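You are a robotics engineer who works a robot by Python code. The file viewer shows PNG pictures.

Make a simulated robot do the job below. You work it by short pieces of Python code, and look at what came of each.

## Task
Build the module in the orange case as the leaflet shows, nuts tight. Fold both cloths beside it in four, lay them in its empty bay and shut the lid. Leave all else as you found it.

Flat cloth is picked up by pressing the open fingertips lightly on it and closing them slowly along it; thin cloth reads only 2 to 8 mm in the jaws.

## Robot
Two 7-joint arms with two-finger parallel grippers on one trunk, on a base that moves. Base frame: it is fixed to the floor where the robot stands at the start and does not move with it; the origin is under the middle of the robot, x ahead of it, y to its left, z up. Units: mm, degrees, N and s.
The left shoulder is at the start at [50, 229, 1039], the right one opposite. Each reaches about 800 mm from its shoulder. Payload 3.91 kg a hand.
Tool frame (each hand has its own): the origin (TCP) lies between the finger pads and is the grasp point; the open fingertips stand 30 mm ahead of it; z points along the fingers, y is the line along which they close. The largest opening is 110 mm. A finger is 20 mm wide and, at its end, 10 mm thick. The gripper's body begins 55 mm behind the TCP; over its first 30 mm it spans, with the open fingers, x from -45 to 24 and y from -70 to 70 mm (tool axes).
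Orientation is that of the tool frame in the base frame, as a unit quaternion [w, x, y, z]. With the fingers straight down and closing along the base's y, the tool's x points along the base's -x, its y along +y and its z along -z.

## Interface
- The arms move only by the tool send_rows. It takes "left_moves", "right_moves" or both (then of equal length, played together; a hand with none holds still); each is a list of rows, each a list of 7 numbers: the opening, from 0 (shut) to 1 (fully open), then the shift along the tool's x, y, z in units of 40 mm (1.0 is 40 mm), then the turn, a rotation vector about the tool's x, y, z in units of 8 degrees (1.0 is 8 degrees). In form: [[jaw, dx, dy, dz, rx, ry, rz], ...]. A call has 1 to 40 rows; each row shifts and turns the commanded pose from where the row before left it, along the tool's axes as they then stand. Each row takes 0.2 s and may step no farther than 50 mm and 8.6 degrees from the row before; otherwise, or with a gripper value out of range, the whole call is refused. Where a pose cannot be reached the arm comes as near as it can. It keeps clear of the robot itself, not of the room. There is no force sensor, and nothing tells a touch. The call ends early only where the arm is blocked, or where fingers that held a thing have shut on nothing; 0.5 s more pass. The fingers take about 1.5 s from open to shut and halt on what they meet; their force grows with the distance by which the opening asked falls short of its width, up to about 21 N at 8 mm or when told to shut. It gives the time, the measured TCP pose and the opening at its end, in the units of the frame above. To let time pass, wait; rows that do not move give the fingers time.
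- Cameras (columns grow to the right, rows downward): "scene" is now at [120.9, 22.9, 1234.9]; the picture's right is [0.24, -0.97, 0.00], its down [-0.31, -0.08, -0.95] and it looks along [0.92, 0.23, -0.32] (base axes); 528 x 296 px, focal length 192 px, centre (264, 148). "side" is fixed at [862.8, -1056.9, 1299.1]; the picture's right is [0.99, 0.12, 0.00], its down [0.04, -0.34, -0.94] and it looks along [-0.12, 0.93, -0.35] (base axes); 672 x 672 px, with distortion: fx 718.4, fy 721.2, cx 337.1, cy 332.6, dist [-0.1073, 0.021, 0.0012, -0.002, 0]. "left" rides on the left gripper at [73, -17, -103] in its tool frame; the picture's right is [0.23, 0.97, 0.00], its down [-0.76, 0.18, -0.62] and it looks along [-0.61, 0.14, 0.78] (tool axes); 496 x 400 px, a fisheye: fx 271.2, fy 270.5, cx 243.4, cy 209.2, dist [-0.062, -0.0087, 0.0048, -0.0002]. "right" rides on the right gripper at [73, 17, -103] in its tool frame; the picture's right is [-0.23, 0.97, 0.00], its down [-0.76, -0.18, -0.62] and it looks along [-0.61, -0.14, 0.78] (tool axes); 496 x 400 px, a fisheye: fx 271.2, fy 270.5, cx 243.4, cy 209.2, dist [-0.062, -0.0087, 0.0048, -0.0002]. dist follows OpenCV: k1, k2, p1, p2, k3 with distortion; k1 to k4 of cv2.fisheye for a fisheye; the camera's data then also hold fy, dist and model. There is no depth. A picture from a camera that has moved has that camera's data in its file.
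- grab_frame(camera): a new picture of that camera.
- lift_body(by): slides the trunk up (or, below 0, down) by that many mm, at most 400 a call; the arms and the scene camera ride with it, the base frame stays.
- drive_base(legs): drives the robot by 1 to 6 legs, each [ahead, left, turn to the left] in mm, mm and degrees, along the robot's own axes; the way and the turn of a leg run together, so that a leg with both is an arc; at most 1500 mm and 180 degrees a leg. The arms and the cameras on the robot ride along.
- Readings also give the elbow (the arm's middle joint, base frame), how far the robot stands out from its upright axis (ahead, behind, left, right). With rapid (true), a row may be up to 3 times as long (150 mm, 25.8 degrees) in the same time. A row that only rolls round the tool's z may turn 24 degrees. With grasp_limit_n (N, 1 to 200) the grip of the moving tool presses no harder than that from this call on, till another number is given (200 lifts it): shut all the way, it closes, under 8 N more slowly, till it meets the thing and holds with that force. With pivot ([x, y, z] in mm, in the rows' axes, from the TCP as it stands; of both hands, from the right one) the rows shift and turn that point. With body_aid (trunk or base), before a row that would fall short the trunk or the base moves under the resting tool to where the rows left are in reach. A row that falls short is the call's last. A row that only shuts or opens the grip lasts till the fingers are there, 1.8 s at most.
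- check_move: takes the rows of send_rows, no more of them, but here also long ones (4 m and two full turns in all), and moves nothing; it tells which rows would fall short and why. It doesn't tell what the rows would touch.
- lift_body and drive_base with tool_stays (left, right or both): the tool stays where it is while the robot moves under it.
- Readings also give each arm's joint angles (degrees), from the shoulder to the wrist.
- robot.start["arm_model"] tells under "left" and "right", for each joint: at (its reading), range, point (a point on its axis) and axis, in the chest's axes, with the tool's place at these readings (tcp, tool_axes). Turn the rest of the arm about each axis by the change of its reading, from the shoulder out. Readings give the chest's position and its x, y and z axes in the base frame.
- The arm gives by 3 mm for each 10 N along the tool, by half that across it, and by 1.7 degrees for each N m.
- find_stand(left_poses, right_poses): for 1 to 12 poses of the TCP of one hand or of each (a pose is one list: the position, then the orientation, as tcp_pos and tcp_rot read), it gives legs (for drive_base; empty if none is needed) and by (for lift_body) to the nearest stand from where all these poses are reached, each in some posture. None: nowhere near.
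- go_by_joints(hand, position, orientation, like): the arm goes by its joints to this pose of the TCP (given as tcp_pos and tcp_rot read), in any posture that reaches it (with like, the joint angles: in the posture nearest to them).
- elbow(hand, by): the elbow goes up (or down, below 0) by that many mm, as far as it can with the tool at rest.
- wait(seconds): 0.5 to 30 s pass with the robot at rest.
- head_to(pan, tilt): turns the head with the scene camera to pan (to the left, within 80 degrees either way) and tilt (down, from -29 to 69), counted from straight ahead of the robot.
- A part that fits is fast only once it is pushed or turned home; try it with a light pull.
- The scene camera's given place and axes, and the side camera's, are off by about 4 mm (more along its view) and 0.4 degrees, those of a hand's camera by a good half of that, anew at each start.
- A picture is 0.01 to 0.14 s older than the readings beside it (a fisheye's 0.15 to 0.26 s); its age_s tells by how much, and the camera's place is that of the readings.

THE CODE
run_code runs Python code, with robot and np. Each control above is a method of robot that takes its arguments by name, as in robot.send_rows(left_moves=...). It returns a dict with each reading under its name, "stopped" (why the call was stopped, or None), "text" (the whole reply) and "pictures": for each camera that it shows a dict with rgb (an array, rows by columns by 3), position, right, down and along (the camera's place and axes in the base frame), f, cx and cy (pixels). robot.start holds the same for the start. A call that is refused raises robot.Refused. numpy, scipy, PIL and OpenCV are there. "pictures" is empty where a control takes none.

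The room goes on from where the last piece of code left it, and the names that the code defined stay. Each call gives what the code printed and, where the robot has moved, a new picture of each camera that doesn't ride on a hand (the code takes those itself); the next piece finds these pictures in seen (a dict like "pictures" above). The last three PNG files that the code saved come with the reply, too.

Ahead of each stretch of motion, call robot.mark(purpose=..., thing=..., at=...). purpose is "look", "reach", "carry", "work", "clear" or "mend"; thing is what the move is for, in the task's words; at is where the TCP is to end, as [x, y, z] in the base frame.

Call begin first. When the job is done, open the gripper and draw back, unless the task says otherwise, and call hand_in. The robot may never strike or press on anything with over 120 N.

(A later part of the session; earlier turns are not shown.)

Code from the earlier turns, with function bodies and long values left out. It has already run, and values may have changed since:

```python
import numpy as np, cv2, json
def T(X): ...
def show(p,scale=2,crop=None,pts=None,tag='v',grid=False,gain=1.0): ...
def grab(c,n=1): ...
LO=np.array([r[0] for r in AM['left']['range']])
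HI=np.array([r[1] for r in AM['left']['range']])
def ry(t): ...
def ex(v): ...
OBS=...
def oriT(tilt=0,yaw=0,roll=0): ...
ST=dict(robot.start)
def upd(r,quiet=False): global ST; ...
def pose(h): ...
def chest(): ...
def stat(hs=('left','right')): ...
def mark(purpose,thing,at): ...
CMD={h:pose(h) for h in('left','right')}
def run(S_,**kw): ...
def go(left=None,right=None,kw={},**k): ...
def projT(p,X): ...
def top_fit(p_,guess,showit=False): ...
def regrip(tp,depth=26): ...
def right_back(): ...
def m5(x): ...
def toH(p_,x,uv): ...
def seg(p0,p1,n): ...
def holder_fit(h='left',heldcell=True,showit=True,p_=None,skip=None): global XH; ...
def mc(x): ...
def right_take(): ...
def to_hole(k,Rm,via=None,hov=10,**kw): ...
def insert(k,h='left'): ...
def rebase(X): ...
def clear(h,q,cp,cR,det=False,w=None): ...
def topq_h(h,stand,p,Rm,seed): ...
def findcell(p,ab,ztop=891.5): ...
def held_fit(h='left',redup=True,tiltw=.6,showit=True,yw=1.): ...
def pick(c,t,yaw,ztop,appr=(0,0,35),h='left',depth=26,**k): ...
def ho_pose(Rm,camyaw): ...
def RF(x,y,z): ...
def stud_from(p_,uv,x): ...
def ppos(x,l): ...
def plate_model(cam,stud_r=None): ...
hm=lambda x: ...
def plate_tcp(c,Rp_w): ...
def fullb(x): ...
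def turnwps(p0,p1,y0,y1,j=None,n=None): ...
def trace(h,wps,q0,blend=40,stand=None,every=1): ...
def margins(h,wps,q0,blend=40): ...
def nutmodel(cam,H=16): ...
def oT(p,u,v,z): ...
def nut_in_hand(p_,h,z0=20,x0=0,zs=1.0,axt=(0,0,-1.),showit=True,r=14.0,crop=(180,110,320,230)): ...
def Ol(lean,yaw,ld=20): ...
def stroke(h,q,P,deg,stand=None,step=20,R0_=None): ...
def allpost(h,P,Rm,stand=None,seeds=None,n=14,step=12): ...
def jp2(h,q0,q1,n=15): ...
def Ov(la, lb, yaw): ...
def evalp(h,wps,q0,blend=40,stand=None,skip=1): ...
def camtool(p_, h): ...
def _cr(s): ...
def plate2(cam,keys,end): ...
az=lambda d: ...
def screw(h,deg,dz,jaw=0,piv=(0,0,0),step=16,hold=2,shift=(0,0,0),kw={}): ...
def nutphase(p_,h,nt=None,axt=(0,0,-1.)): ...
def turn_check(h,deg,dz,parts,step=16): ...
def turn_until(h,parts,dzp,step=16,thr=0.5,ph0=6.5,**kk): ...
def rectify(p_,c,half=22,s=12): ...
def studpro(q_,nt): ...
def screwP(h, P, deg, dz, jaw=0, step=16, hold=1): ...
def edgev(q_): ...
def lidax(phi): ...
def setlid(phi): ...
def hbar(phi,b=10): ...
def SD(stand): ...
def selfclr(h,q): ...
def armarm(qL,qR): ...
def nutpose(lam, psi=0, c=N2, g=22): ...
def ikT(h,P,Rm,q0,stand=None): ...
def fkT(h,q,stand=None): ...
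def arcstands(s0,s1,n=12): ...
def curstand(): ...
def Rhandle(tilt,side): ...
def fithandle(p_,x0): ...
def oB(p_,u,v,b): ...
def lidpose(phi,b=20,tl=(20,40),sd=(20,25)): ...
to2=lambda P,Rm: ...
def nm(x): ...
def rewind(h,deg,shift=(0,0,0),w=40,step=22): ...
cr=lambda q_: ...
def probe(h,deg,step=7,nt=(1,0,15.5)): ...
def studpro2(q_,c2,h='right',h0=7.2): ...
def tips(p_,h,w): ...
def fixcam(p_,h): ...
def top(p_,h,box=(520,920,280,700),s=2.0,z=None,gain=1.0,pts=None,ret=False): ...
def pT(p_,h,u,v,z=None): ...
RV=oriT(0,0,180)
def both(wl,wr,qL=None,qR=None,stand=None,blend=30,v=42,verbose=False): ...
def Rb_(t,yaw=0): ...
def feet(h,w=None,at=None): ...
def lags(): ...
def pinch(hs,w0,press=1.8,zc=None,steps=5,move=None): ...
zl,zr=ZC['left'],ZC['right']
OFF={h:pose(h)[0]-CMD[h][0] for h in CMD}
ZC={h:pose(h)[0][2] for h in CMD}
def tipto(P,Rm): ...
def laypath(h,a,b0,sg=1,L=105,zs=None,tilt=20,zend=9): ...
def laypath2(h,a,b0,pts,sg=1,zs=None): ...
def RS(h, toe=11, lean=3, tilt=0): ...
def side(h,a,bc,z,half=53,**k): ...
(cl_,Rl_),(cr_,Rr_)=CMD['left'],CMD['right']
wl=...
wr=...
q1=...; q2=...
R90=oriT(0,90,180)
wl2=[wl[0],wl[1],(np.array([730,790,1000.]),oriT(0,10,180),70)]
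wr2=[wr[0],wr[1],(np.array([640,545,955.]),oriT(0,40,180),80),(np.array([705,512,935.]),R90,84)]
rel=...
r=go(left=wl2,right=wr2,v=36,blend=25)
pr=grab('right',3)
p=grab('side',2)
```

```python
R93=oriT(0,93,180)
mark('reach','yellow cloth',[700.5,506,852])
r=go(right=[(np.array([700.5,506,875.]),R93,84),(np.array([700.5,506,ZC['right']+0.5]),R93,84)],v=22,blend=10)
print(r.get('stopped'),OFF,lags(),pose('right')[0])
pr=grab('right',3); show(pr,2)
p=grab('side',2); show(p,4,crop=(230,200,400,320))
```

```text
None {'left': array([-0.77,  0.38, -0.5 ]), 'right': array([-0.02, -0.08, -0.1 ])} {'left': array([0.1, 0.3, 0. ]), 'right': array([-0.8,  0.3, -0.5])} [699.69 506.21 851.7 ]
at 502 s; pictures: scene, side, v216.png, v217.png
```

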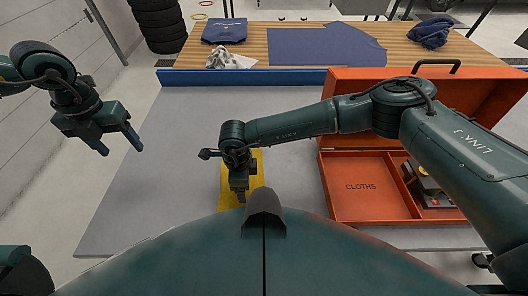

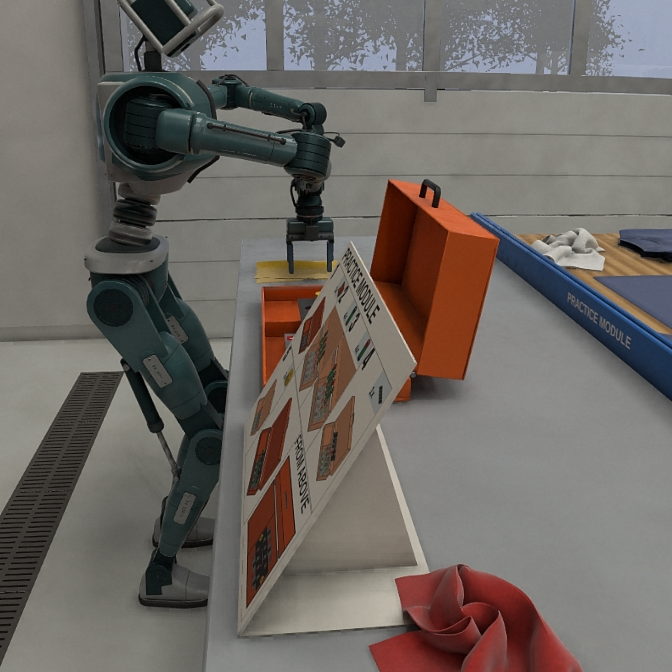

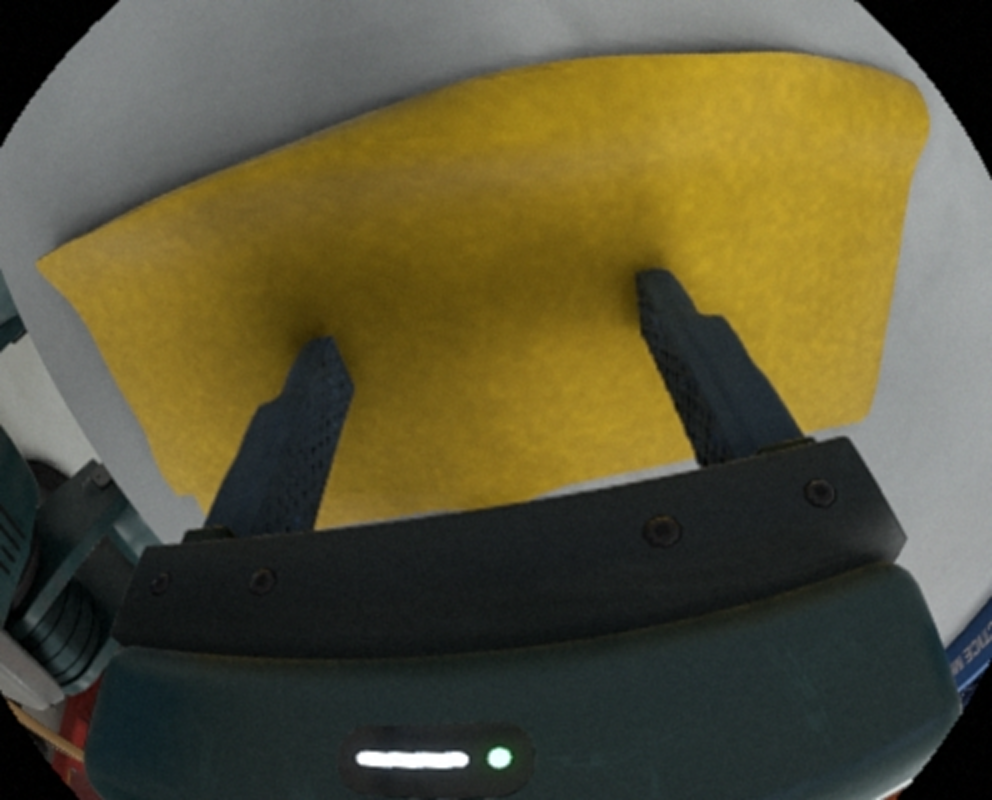

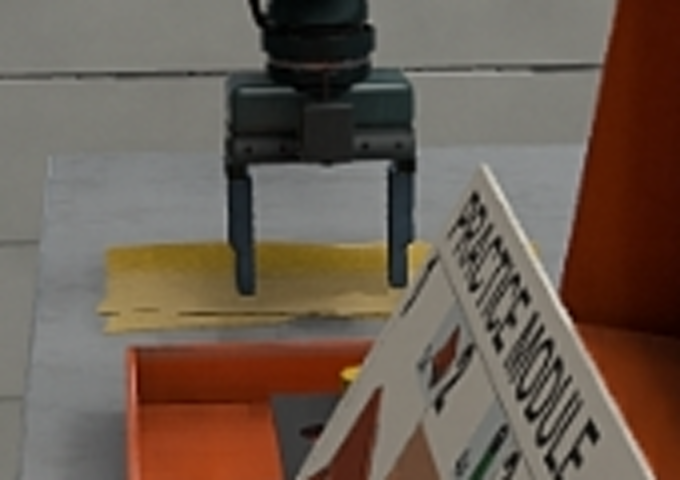

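```python
mark('work','yellow cloth',[700.5,506,849])
r=run({'right':[(np.array([700.5,506,849.3]),R93,84)]})
print(r.get('stopped'),pose('right')[0]-CMD['right'][0],pose('right')[0])
p=grab('side',2); show(p,4,crop=(230,200,400,320))
```

```text
right off by [-0.76 -0.    2.  ] 0.3 deg
None [-0.76 -0.    2.  ] [699.74 506.   851.3 ]
at 503 s; pictures: scene, side, v218.png
```

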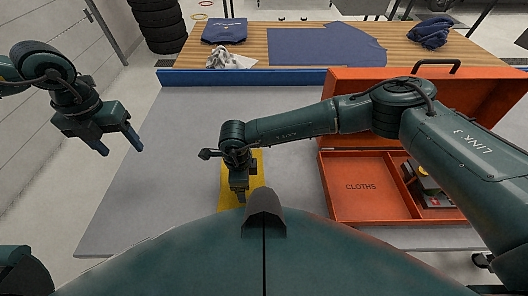

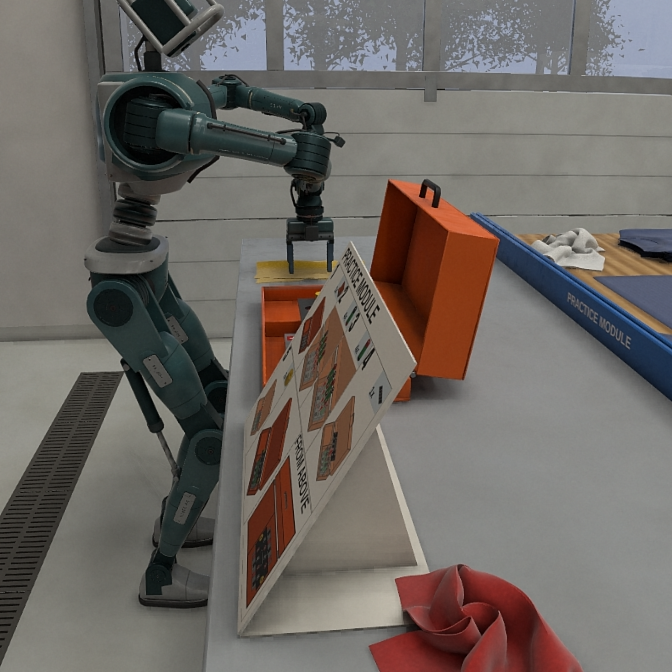

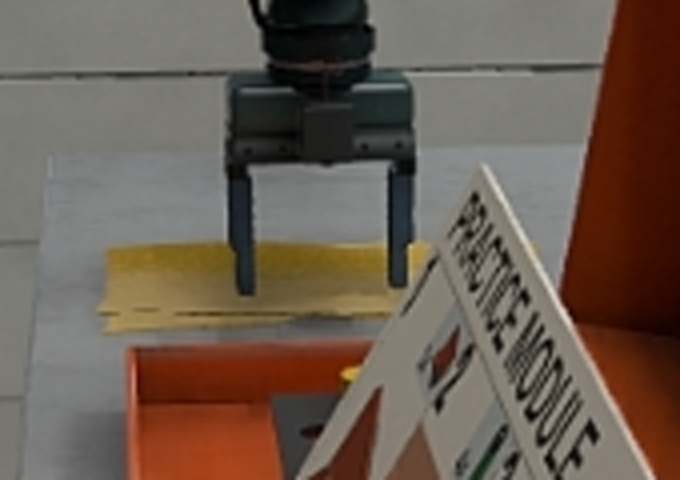

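```python
mark('work','yellow cloth',[700.5,506,849])
c0=np.array([700.5,506,849.5])
r=run({'right':[(c0,R93,w) for w in list(np.arange(78,11,-6))+[6,0,0]]})
print(r.get('stopped'),ST['right_width'],pose('right')[0]-CMD['right'][0])
pr=grab('right',3); show(pr,2)
p=grab('side',2); show(p,4,crop=(230,200,400,320))
```

```text
right off by [-1.13  0.18  1.8 ] 0.4 deg
None 7.0 [-1.13  0.18  1.8 ]
at 513 s; pictures: scene, side, v219.png, v220.png
```

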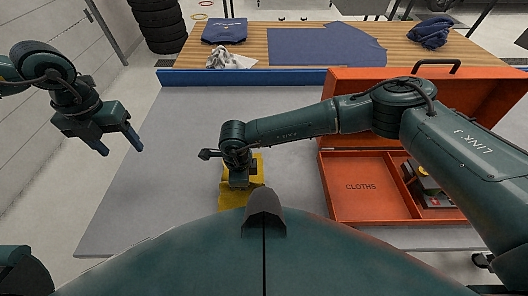

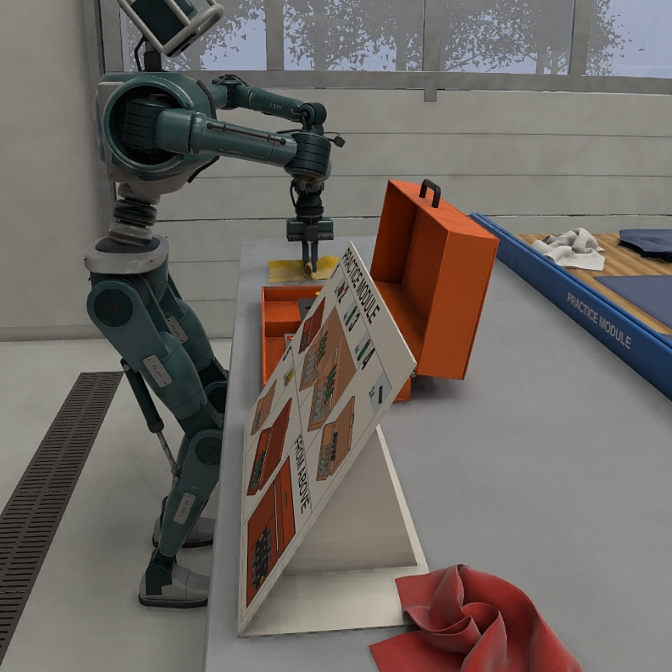

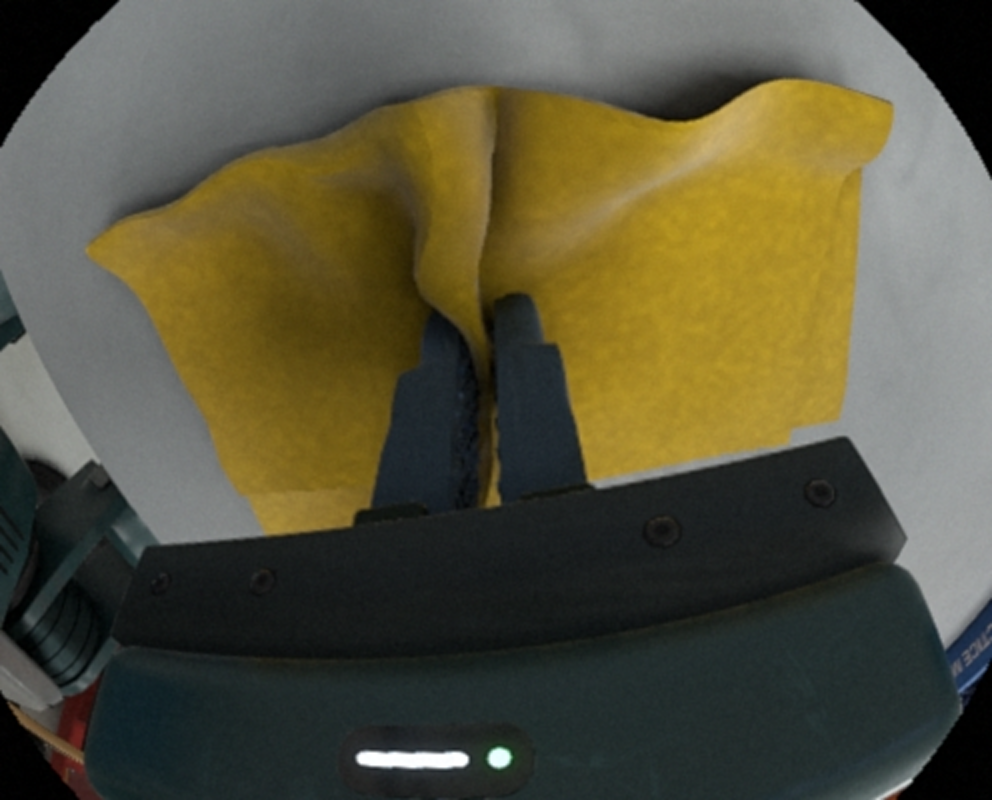

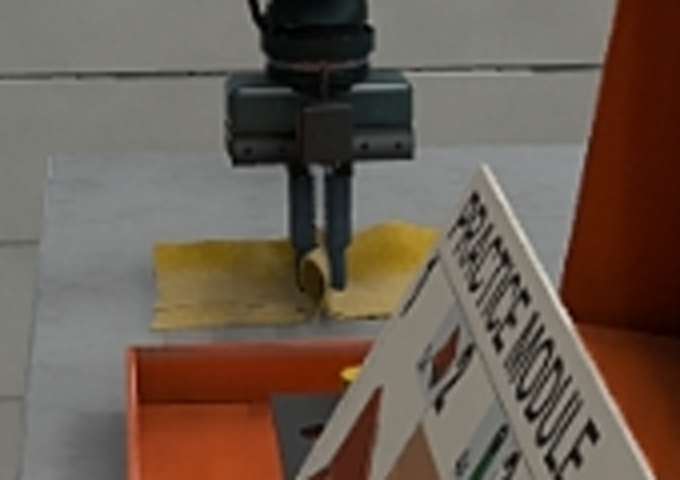

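```python
mark('work','yellow cloth',[700.5,500,1020])
r=go(right=[(np.array([700.5,506,930.]),R93,0),(np.array([700.5,500,1020.]),R93,0)],v=26,blend=20)
print(r.get('stopped'),ST['right_width'],pose('right')[0]-CMD['right'][0])
pr=grab('right',3); show(pr,2)
p=grab('side',2); show(p,4,crop=(230,160,400,320))
p=grab('scene',2); show(p,5,crop=(170,80,340,220))
```

```text
None 3.2 [-0.51  0.3  -0.2 ]
at 518 s; pictures: scene, side, v221.png, v222.png, v223.png
```

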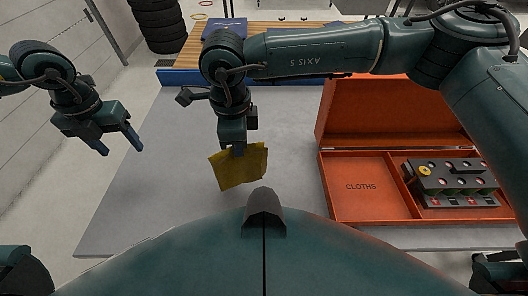

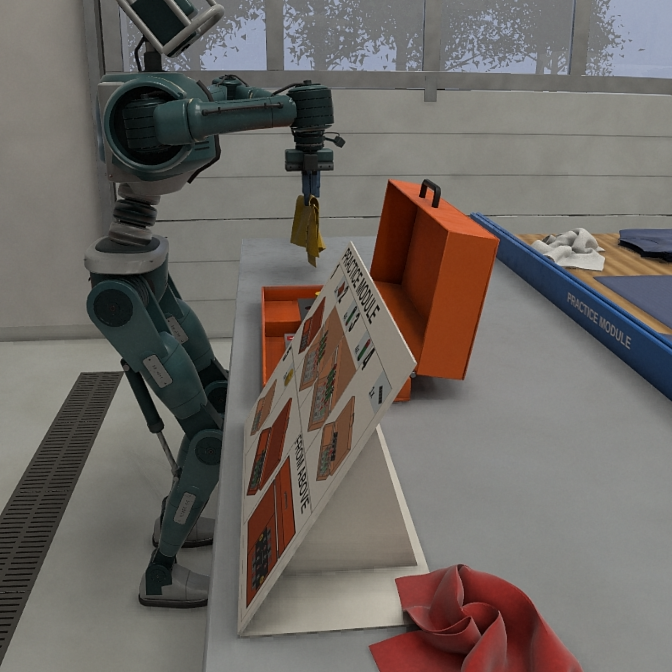

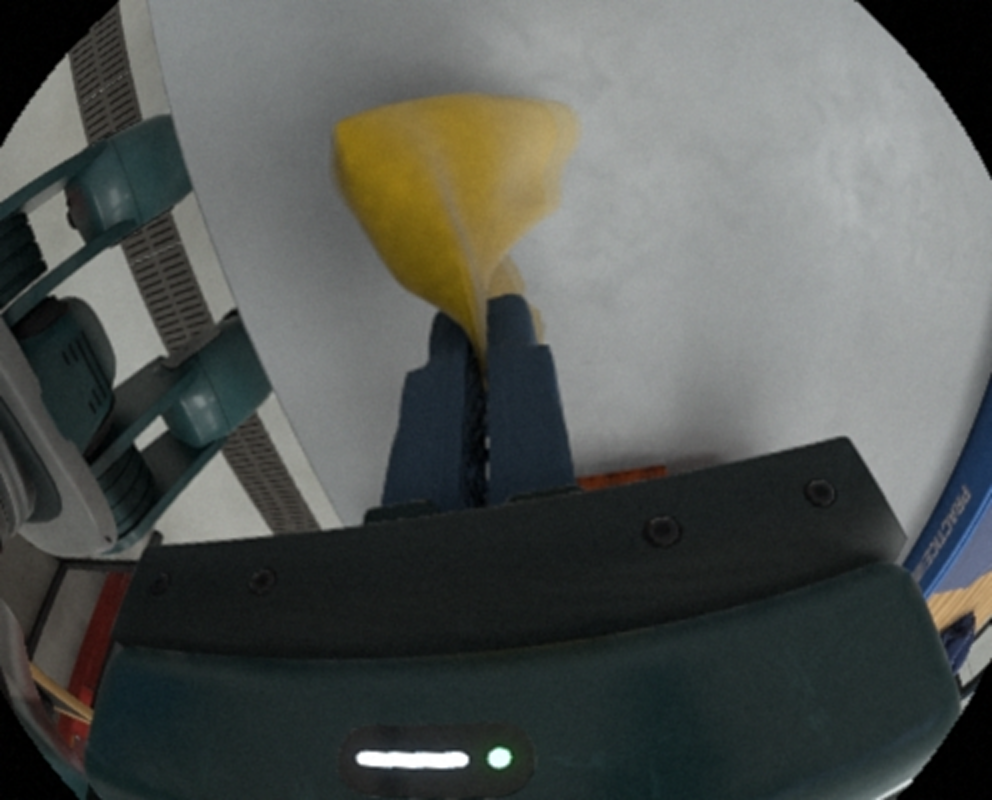

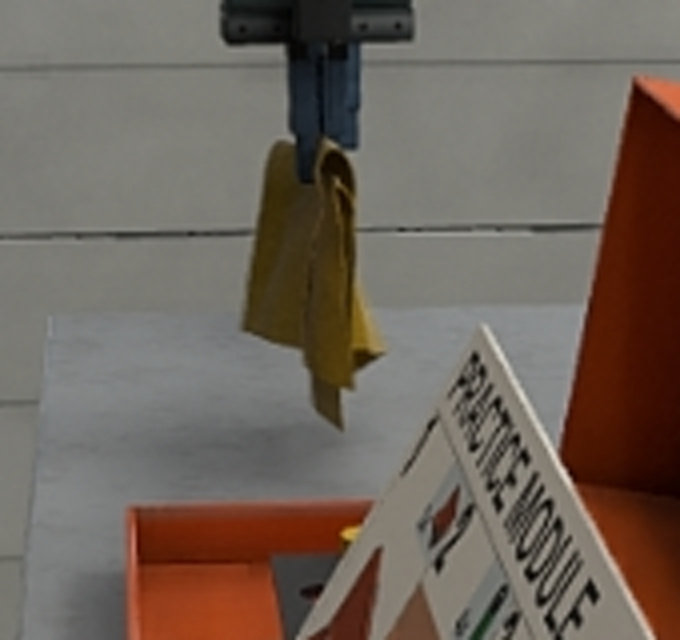

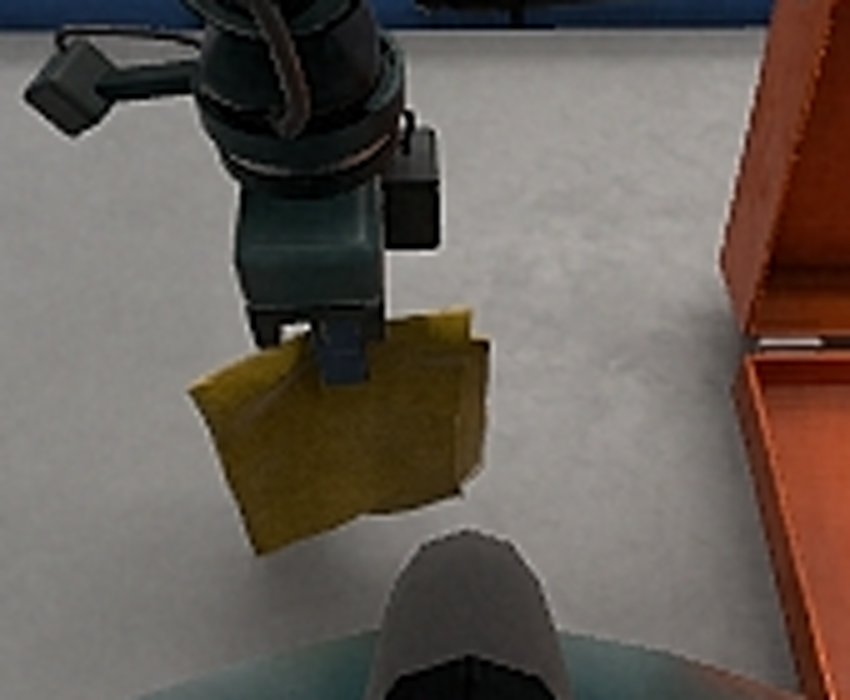

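```python
p=grab('scene',2); 
print('nut',[pT(p,'right',u,v,918).round() for u,v in((425,171),(418,171),(432,171))])
print('wall',[pT(p,'right',u,v,860).round() for u,v in((319,152),(330,222),(389,152),(420,217))])
def baypath(a,pts): return [(tipto([a,b,z],Rb_(t)),Rb_(t),0) for b,z,t in pts]
wb=[(np.array([701,420,1020.]),oriT(0,45,180),0)]+baypath(702,((335,985,0),(266,956,3),(200,916,7),(150,880,9),(118,843,8)))
both(None,wb)
for w in wb[1:]:
    c=w[0]+w[1]@np.array([0,52,-55.]); print(w[0].round(),'corner',c.round())
top(p,'right',box=(560,860,-60,320),s=2.2,z=860)
```

```text
nut [array([697.,  31., 918.]), array([697.,  49., 918.]), array([697.,  13., 918.])]
wall [array([803., 272., 860.]), array([588., 284., 860.]), array([802.,  52., 860.]), array([599.,  57., 860.])]
   left [ 115.   72. -122.  114.  -86.   80.   50.] {'e': 0.0, 'lim': 26.0, 'clr': (232, 'table', 24), 'self': 213.0}
   right [  83.   74. -110.  112.  -95.   62.   37.] {'e': 0.0, 'lim': 20.0, 'clr': (18, 'studL', 20), 'self': 112.0}
   arms 147 rows 20
[ 702.  335. 1015.] corner [ 702.  283. 1070.]
[702. 264. 986.] corner [ 702.  210. 1038.]
[702. 196. 946.] corner [702. 138. 994.]
[702. 145. 910.] corner [702.  85. 956.]
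[702. 114. 873.] corner [702.  55. 920.]
at 518 s; pictures: v224.png
```

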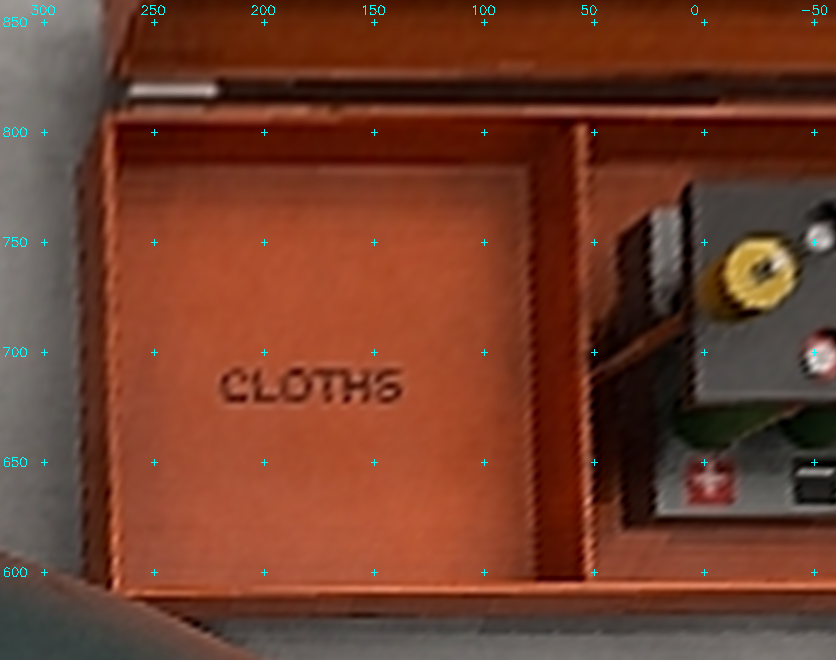

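```python
wb=[(np.array([701,420,1020.]),oriT(0,45,180),0)]+baypath(700,((340,985,0),(270,956,3),(204,916,6),(156,880,7),(125,843,4)))
mark('carry','yellow cloth',wb[-1][0])
r=go(right=wb,v=26,blend=22)
print(r.get('stopped'),ST['right_width'],pose('right')[0]-CMD['right'][0])
pr=grab('right',3); show(pr,2)
p=grab('side',2); show(p,4,crop=(230,200,400,360))
p=grab('scene',2); show(p,5,crop=(290,100,460,240))
```

```text
None 3.2 [-1.07 -0.04 -0.93]
at 523 s; pictures: scene, side, v225.png, v226.png, v227.png
```

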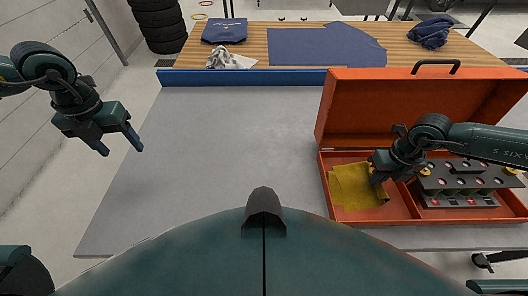

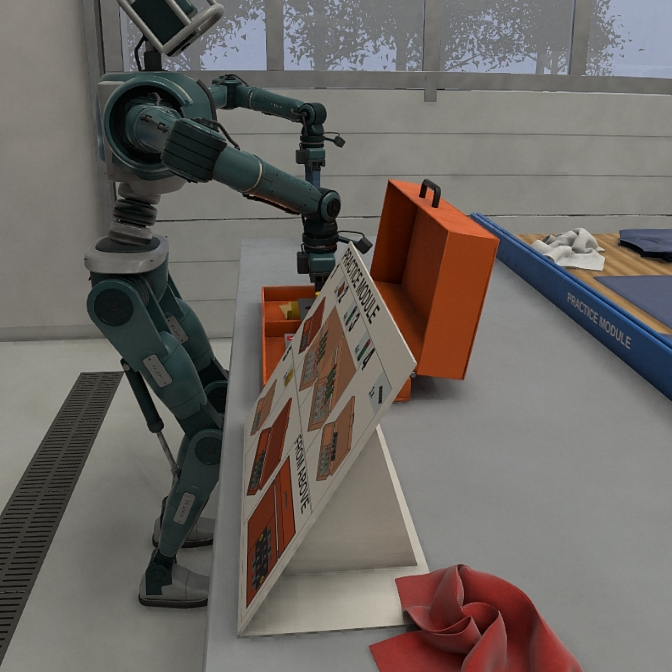

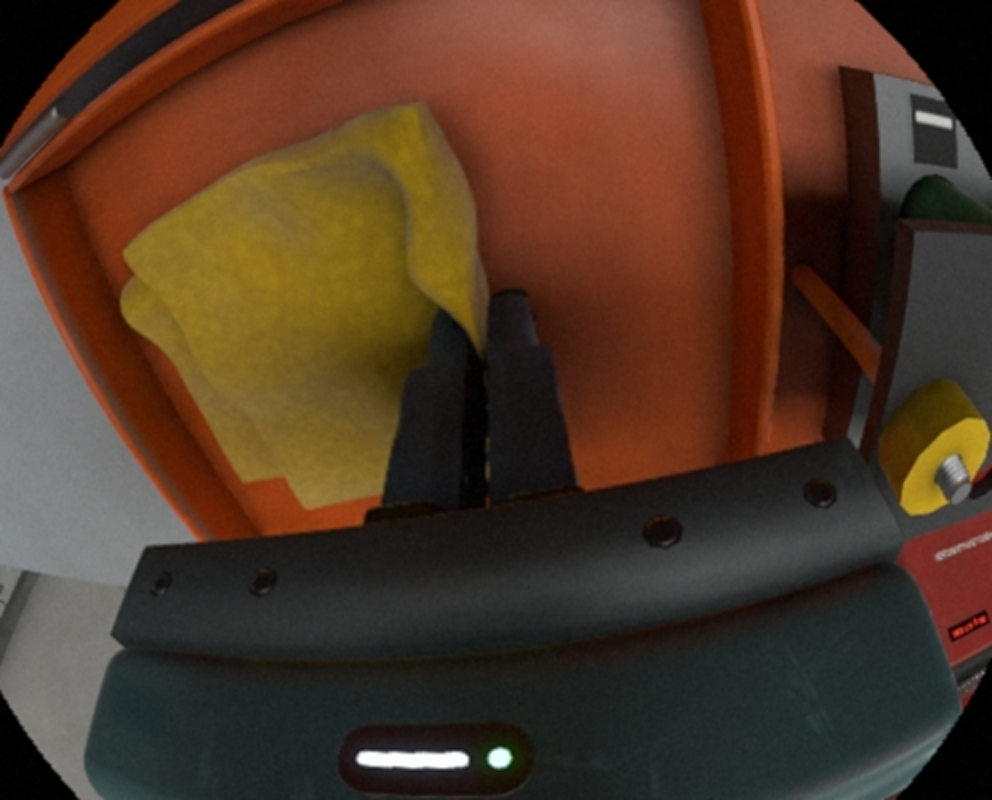

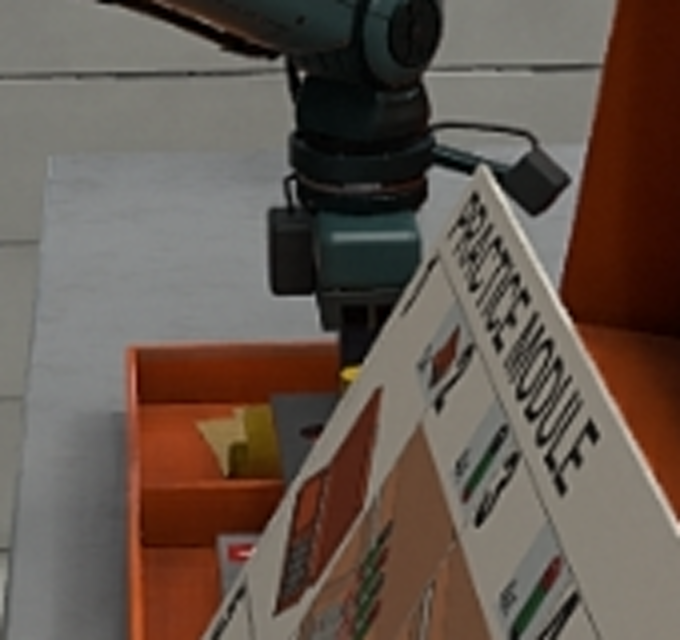

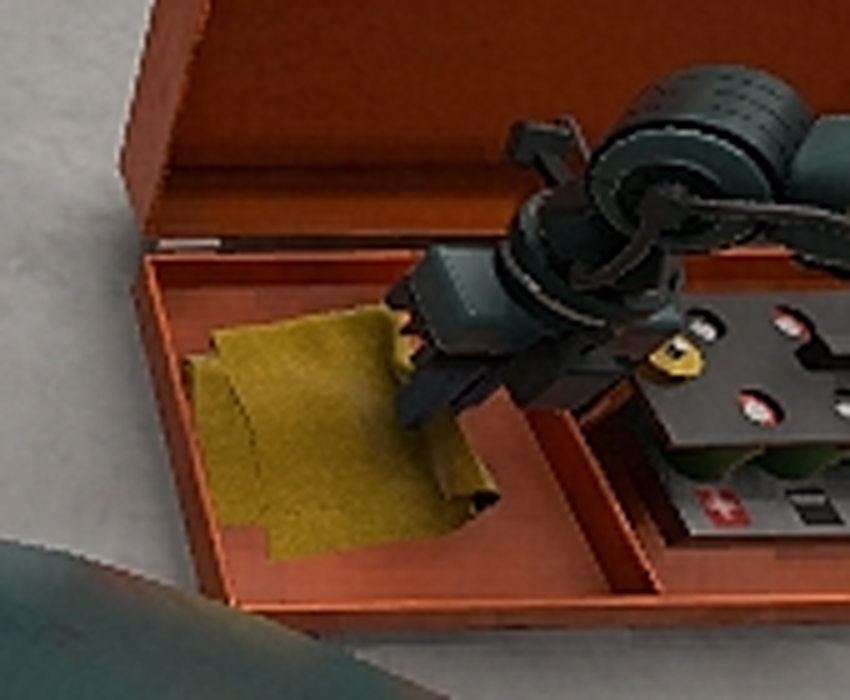

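```python
p=grab('side',4); show(p,4.5,crop=(345,545,600,672),grid=20,gain=1.3)
print(T(p['position']))
top(p,'right',box=(520,920,-900,-500),s=2.2,gain=1.3)
print({k:OBS[k] for k in('leaf','lid','handle','board')})
cp,cR=chest(); print('shoulder',robot.start['arm_model']['right'])
```

```text
[  608.81 -1220.99  1299.1 ]
{'leaf': (array([ 634., -510.,  953.]), array([[ 0.86,  0.  ,  0.5 ],
       [ 0.  ,  1.  ,  0.  ],
       [-0.5 ,  0.  ,  0.86]]), array([  4., 218., 154.])), 'lid': (array([870.96,  10.5 , 968.18]), array([[ 0.98,  0.  ,  0.18],
       [ 0.  ,  1.  ,  0.  ],
       [-0.18,  0.  ,  0.98]]), array([ 39., 257., 113.])), 'handle': (array([ 884.01,   10.5 , 1098.99]), array([[ 0.98,  0.  ,  0.18],
       [ 0.  ,  1.  ,  0.  ],
       [-0.18,  0.  ,  0.98]]), array([ 8., 58., 20.])), 'board': (array([1239.,  -19.,  863.]), array([[1., 0., 0.],
       [0., 1., 0.],
       [0., 0., 1.]]), array([ 11., 931.,  47.]))}
shoulder {'at': [134.45, 26.33, -103.09, 91.45, -50.09, 97.56, -116.92], 'range': [[-66.0, 170.0], [-23.0, 147.0], [-147.0, 147.0], [2.0, 144.0], [-164.0, 164.0], [-115.0, 115.0], [-172.0, 172.0]], 'point': [[50.0, -164.6, 0.0], [50.0, -229.0, 0.0], [109.5, -270.2, 58.4], [257.7, -349.0, 197.4], [314.0, -272.6, 222.0], [405.9, -92.2, 247.5], [405.4, -92.4, 192.5]], 'axis': [[0.0, -1.0, 0.0], [0.7003, 0.0, -0.7139], [0.6398, -0.4435, 0.6277], [-0.6104, 0.203, 0.7657], [0.4506, 0.884, 0.1248], [-0.8913, 0.4533, 0.0073], [-0.0095, -0.0027, -1.0]], 'slides': [False, False, False, False, False, False, False], 'tcp': [404.1, -92.8, 57.5], 'tool_axes': [[-1.0, 0.0006, 0.0095], [0.0006, 1.0, -0.0027], [-0.0095, -0.0027, -1.0]]}
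at 523 s; pictures: v228.png, v229.png
```

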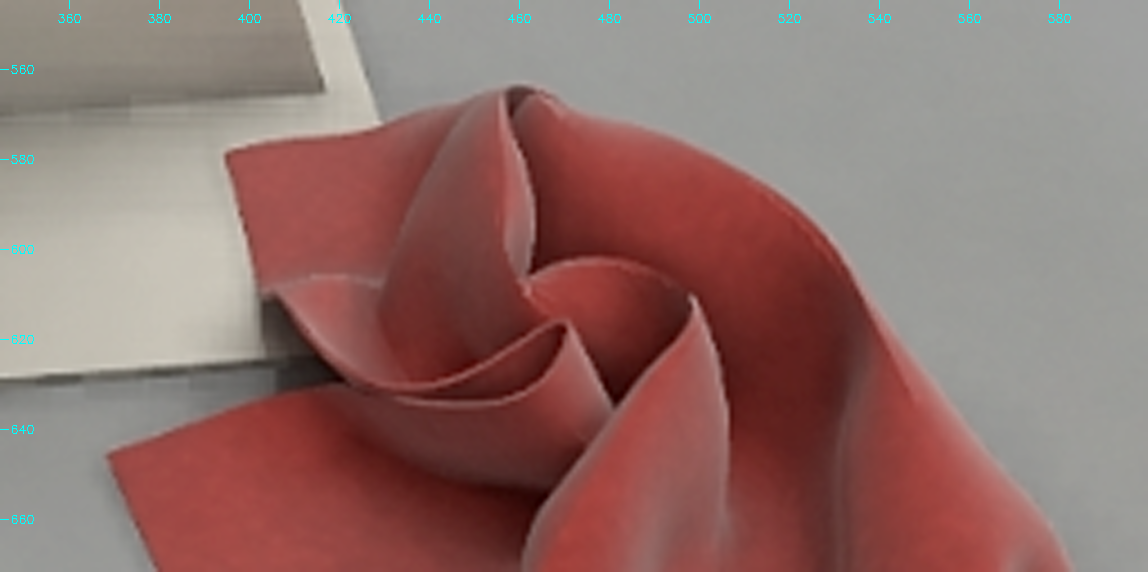

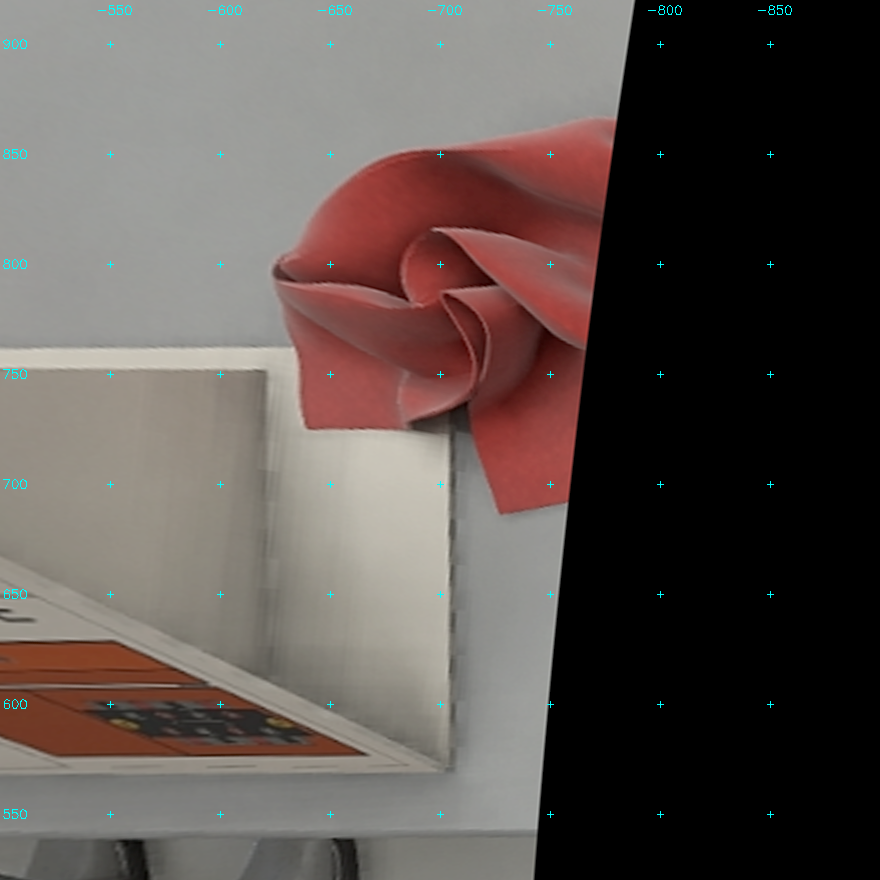

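```python
c0,R0=CMD['right']
wr3=[(c0+np.array([0,-22,12.]),Rb_(2),30),(np.array([698,105,960.]),RV,40),(np.array([690,290,1165.]),RV,84)]
wl3=[(np.array([660,740,1165.]),RV,84)]
both(wl3,wr3)
mark('clear','yellow cloth',wr3[-1][0])
r=run({'right':[(c0+np.array([0,-3,0.]),R0,18),(c0+np.array([0,-7,1.]),R0,30)]}); print(r.get('stopped'),ST['right_width'])
r=go(right=wr3[:2],v=24,blend=12); print(r.get('stopped'))
pr=grab('right',3)
r=go(left=wl3,right=wr3[2:],v=42); print(r.get('stopped')); stat()
p=grab('scene',2); show(p,5,crop=(290,100,460,240))
top(pr,'right',box=(570,830,30,290),s=3,z=832)
mark('look','way to the red cloth',CMD['right'][0])
upd(robot.head_to(pan=-62,tilt=46)); p=grab('scene',2); show(p,2.2)
```

```text
left [ 135.   71. -108.  124.  -65.  102.   53.] {'e': 0.0, 'lim': 13.0, 'clr': (240, 'table', 24), 'self': 208.0}
   right [114.  45. -87. 117. -66. 100.  74.] {'e': 0.0, 'lim': 15.0, 'clr': (22, 'studL', 20), 'self': 176.0}
   arms 286 rows 11
None 29.5
None
None
t 527.6 chest [ 331.7   447.43 1202.8 ] hd -0.1 out [460.0, 300.0, 580.0, 490.0]
left [ 659.97  740.72 1164.5 ] w 84.1 z [  -0.    0. -100.] x [100.   0.  -0.] q [ 134.   71. -108.  124.  -65.  103.   54.] elb [ 473.  962. 1281.] clr 324 ('table', 0)
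right [ 689.5   290.87 1164.5 ] w 84.8 z [  -0.   -1. -100.] x [100.   0.  -0.] q [114.  45. -87. 117. -66. 100.  74.] elb [ 593.   13. 1298.] clr 171 ('lid', 'finger')
at 529 s; pictures: scene, side, v230.png, v231.png, v232.png
```

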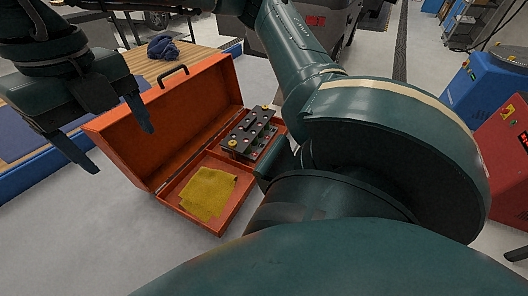

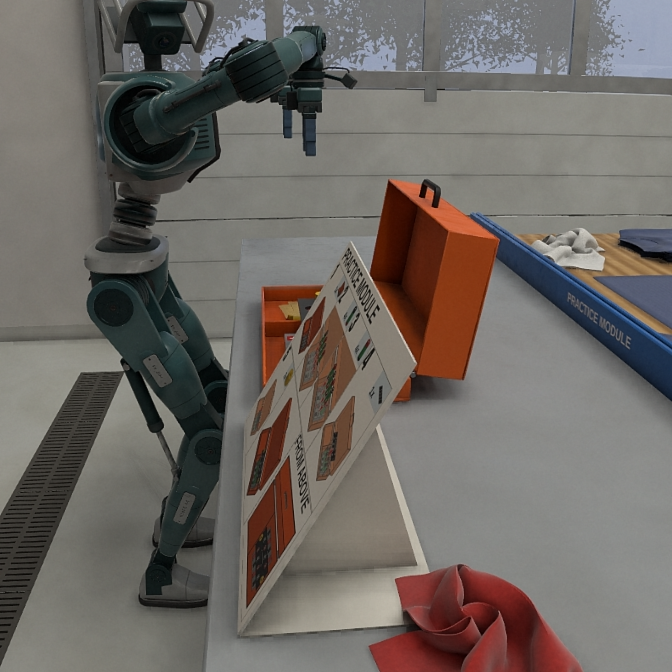

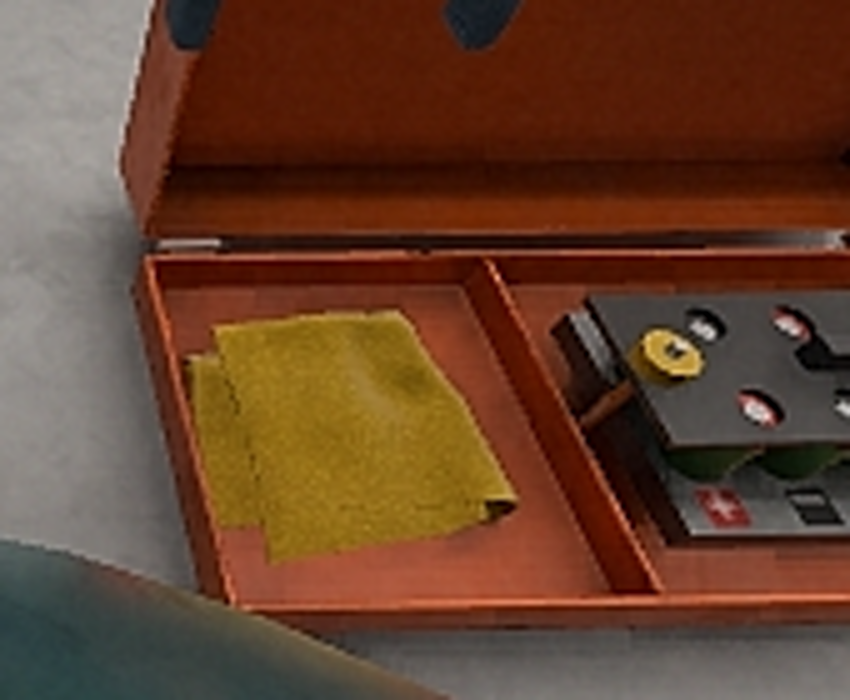

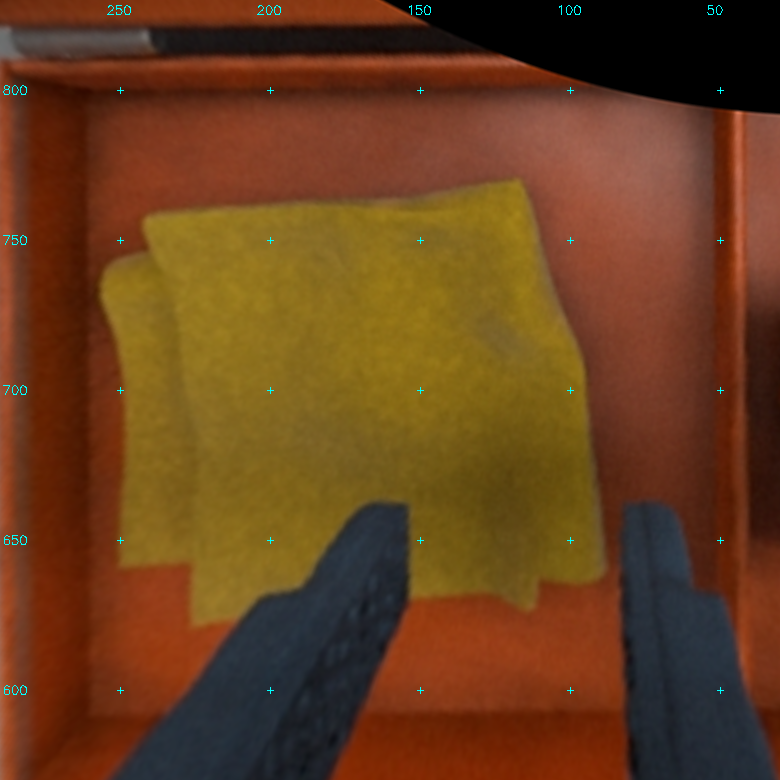

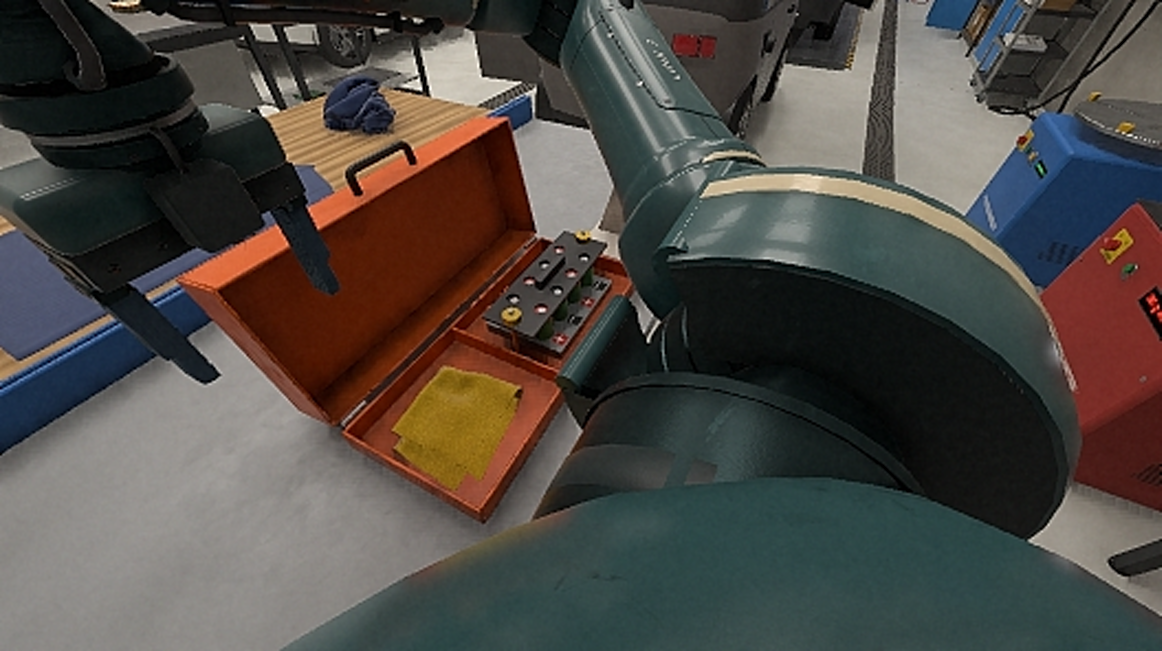

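```python
p=grab('scene',2)
for nm,(u,v) in {'red foot':(1078,485),'red foot2':(1160,508),'blue foot':(1045,290),'blue l':(968,218),'van wheel':(742,135),'grate':(878,175),'bar':(1112,570)}.items(): print(nm,oT(p,u/2.2,v/2.2,0).round())
pr=grab('right',2); show(pr,2)
top(robot.start['pictures']['scene'],'right',box=(-400,1300,-1800,300),s=0.45,z=0)
```

```text
red foot [-763. -902.    0.]
red foot2 [-973. -929.    0.]
blue foot [ -868. -2049.     0.]
blue l [ -599. -2635.     0.]
van wheel [  864. -3230.     0.]
grate [ -109. -2986.     0.]
bar [-786. -634.    0.]
at 529 s; pictures: v233.png, v234.png
```

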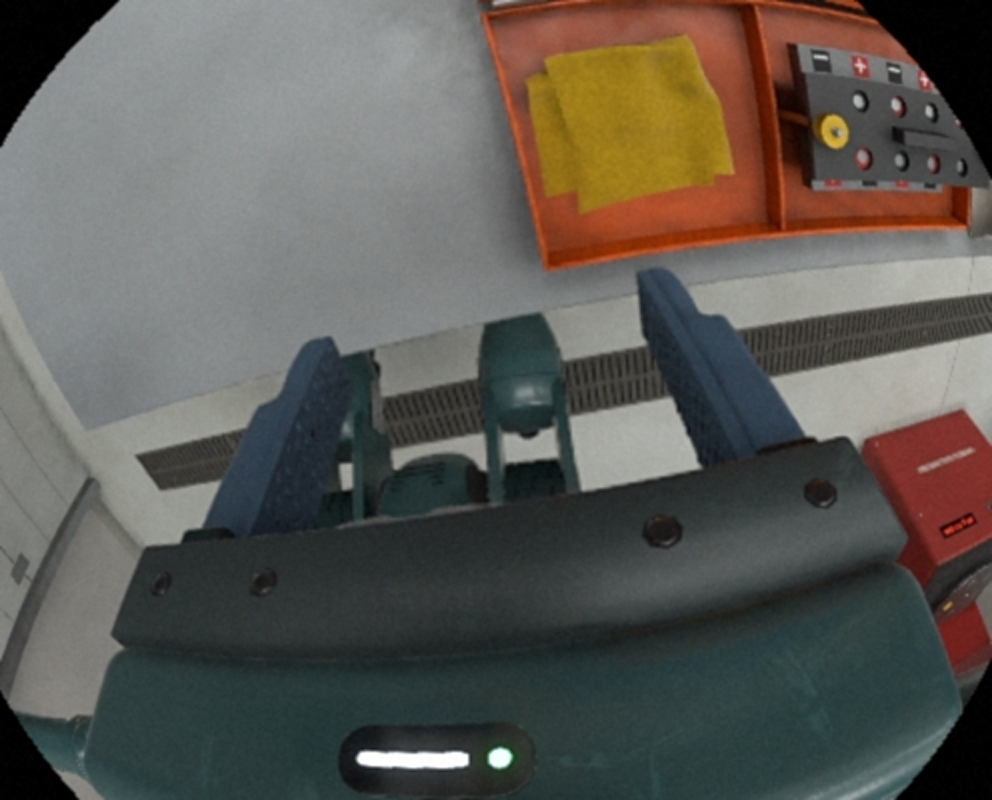

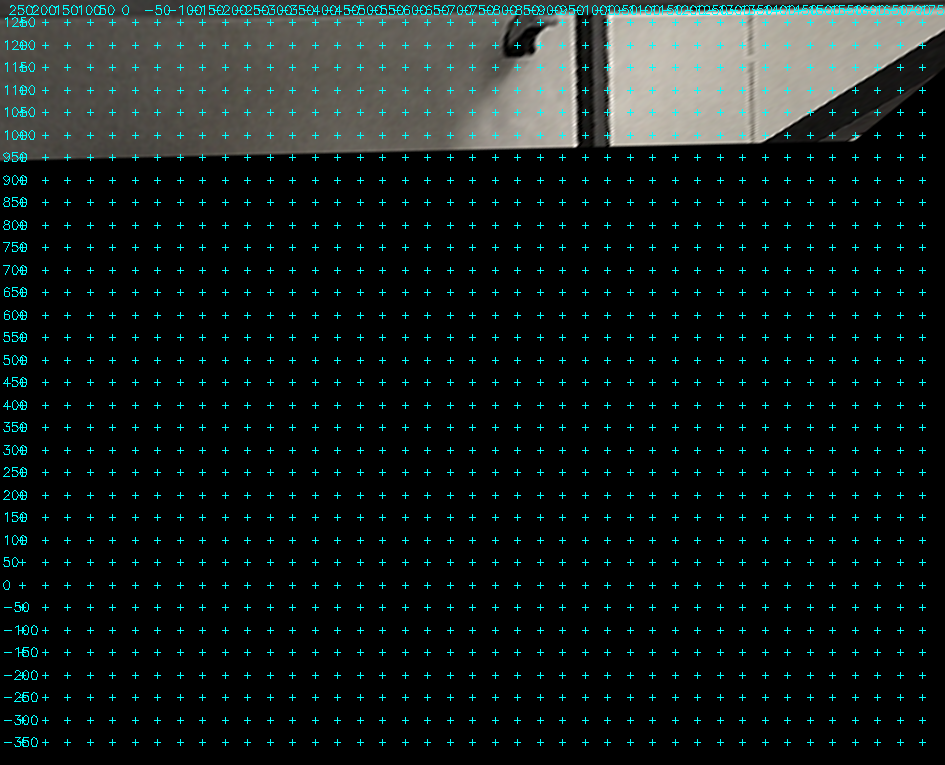

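```python
p=grab('scene',2); col=np.array([[609,-1221,z] for z in range(0,1400,100)],float)
uv=projT(p,col); print(uv.round()); show(p,4,crop=(180,0,440,150),pts=uv)
pl=grab('left',1); print(projT(pl,col).round()[::4], projT(pr,col).round()[::4])
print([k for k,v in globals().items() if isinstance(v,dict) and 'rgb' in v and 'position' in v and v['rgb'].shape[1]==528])
```

```text
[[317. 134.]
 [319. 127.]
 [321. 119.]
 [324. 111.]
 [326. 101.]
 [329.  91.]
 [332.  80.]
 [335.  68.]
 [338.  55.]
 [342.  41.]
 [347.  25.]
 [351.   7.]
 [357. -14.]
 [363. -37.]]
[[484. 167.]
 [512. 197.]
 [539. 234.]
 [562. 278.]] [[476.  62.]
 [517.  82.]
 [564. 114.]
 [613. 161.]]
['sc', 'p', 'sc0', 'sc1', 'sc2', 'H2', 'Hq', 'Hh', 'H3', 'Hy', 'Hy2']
at 529 s; pictures: v235.png
```

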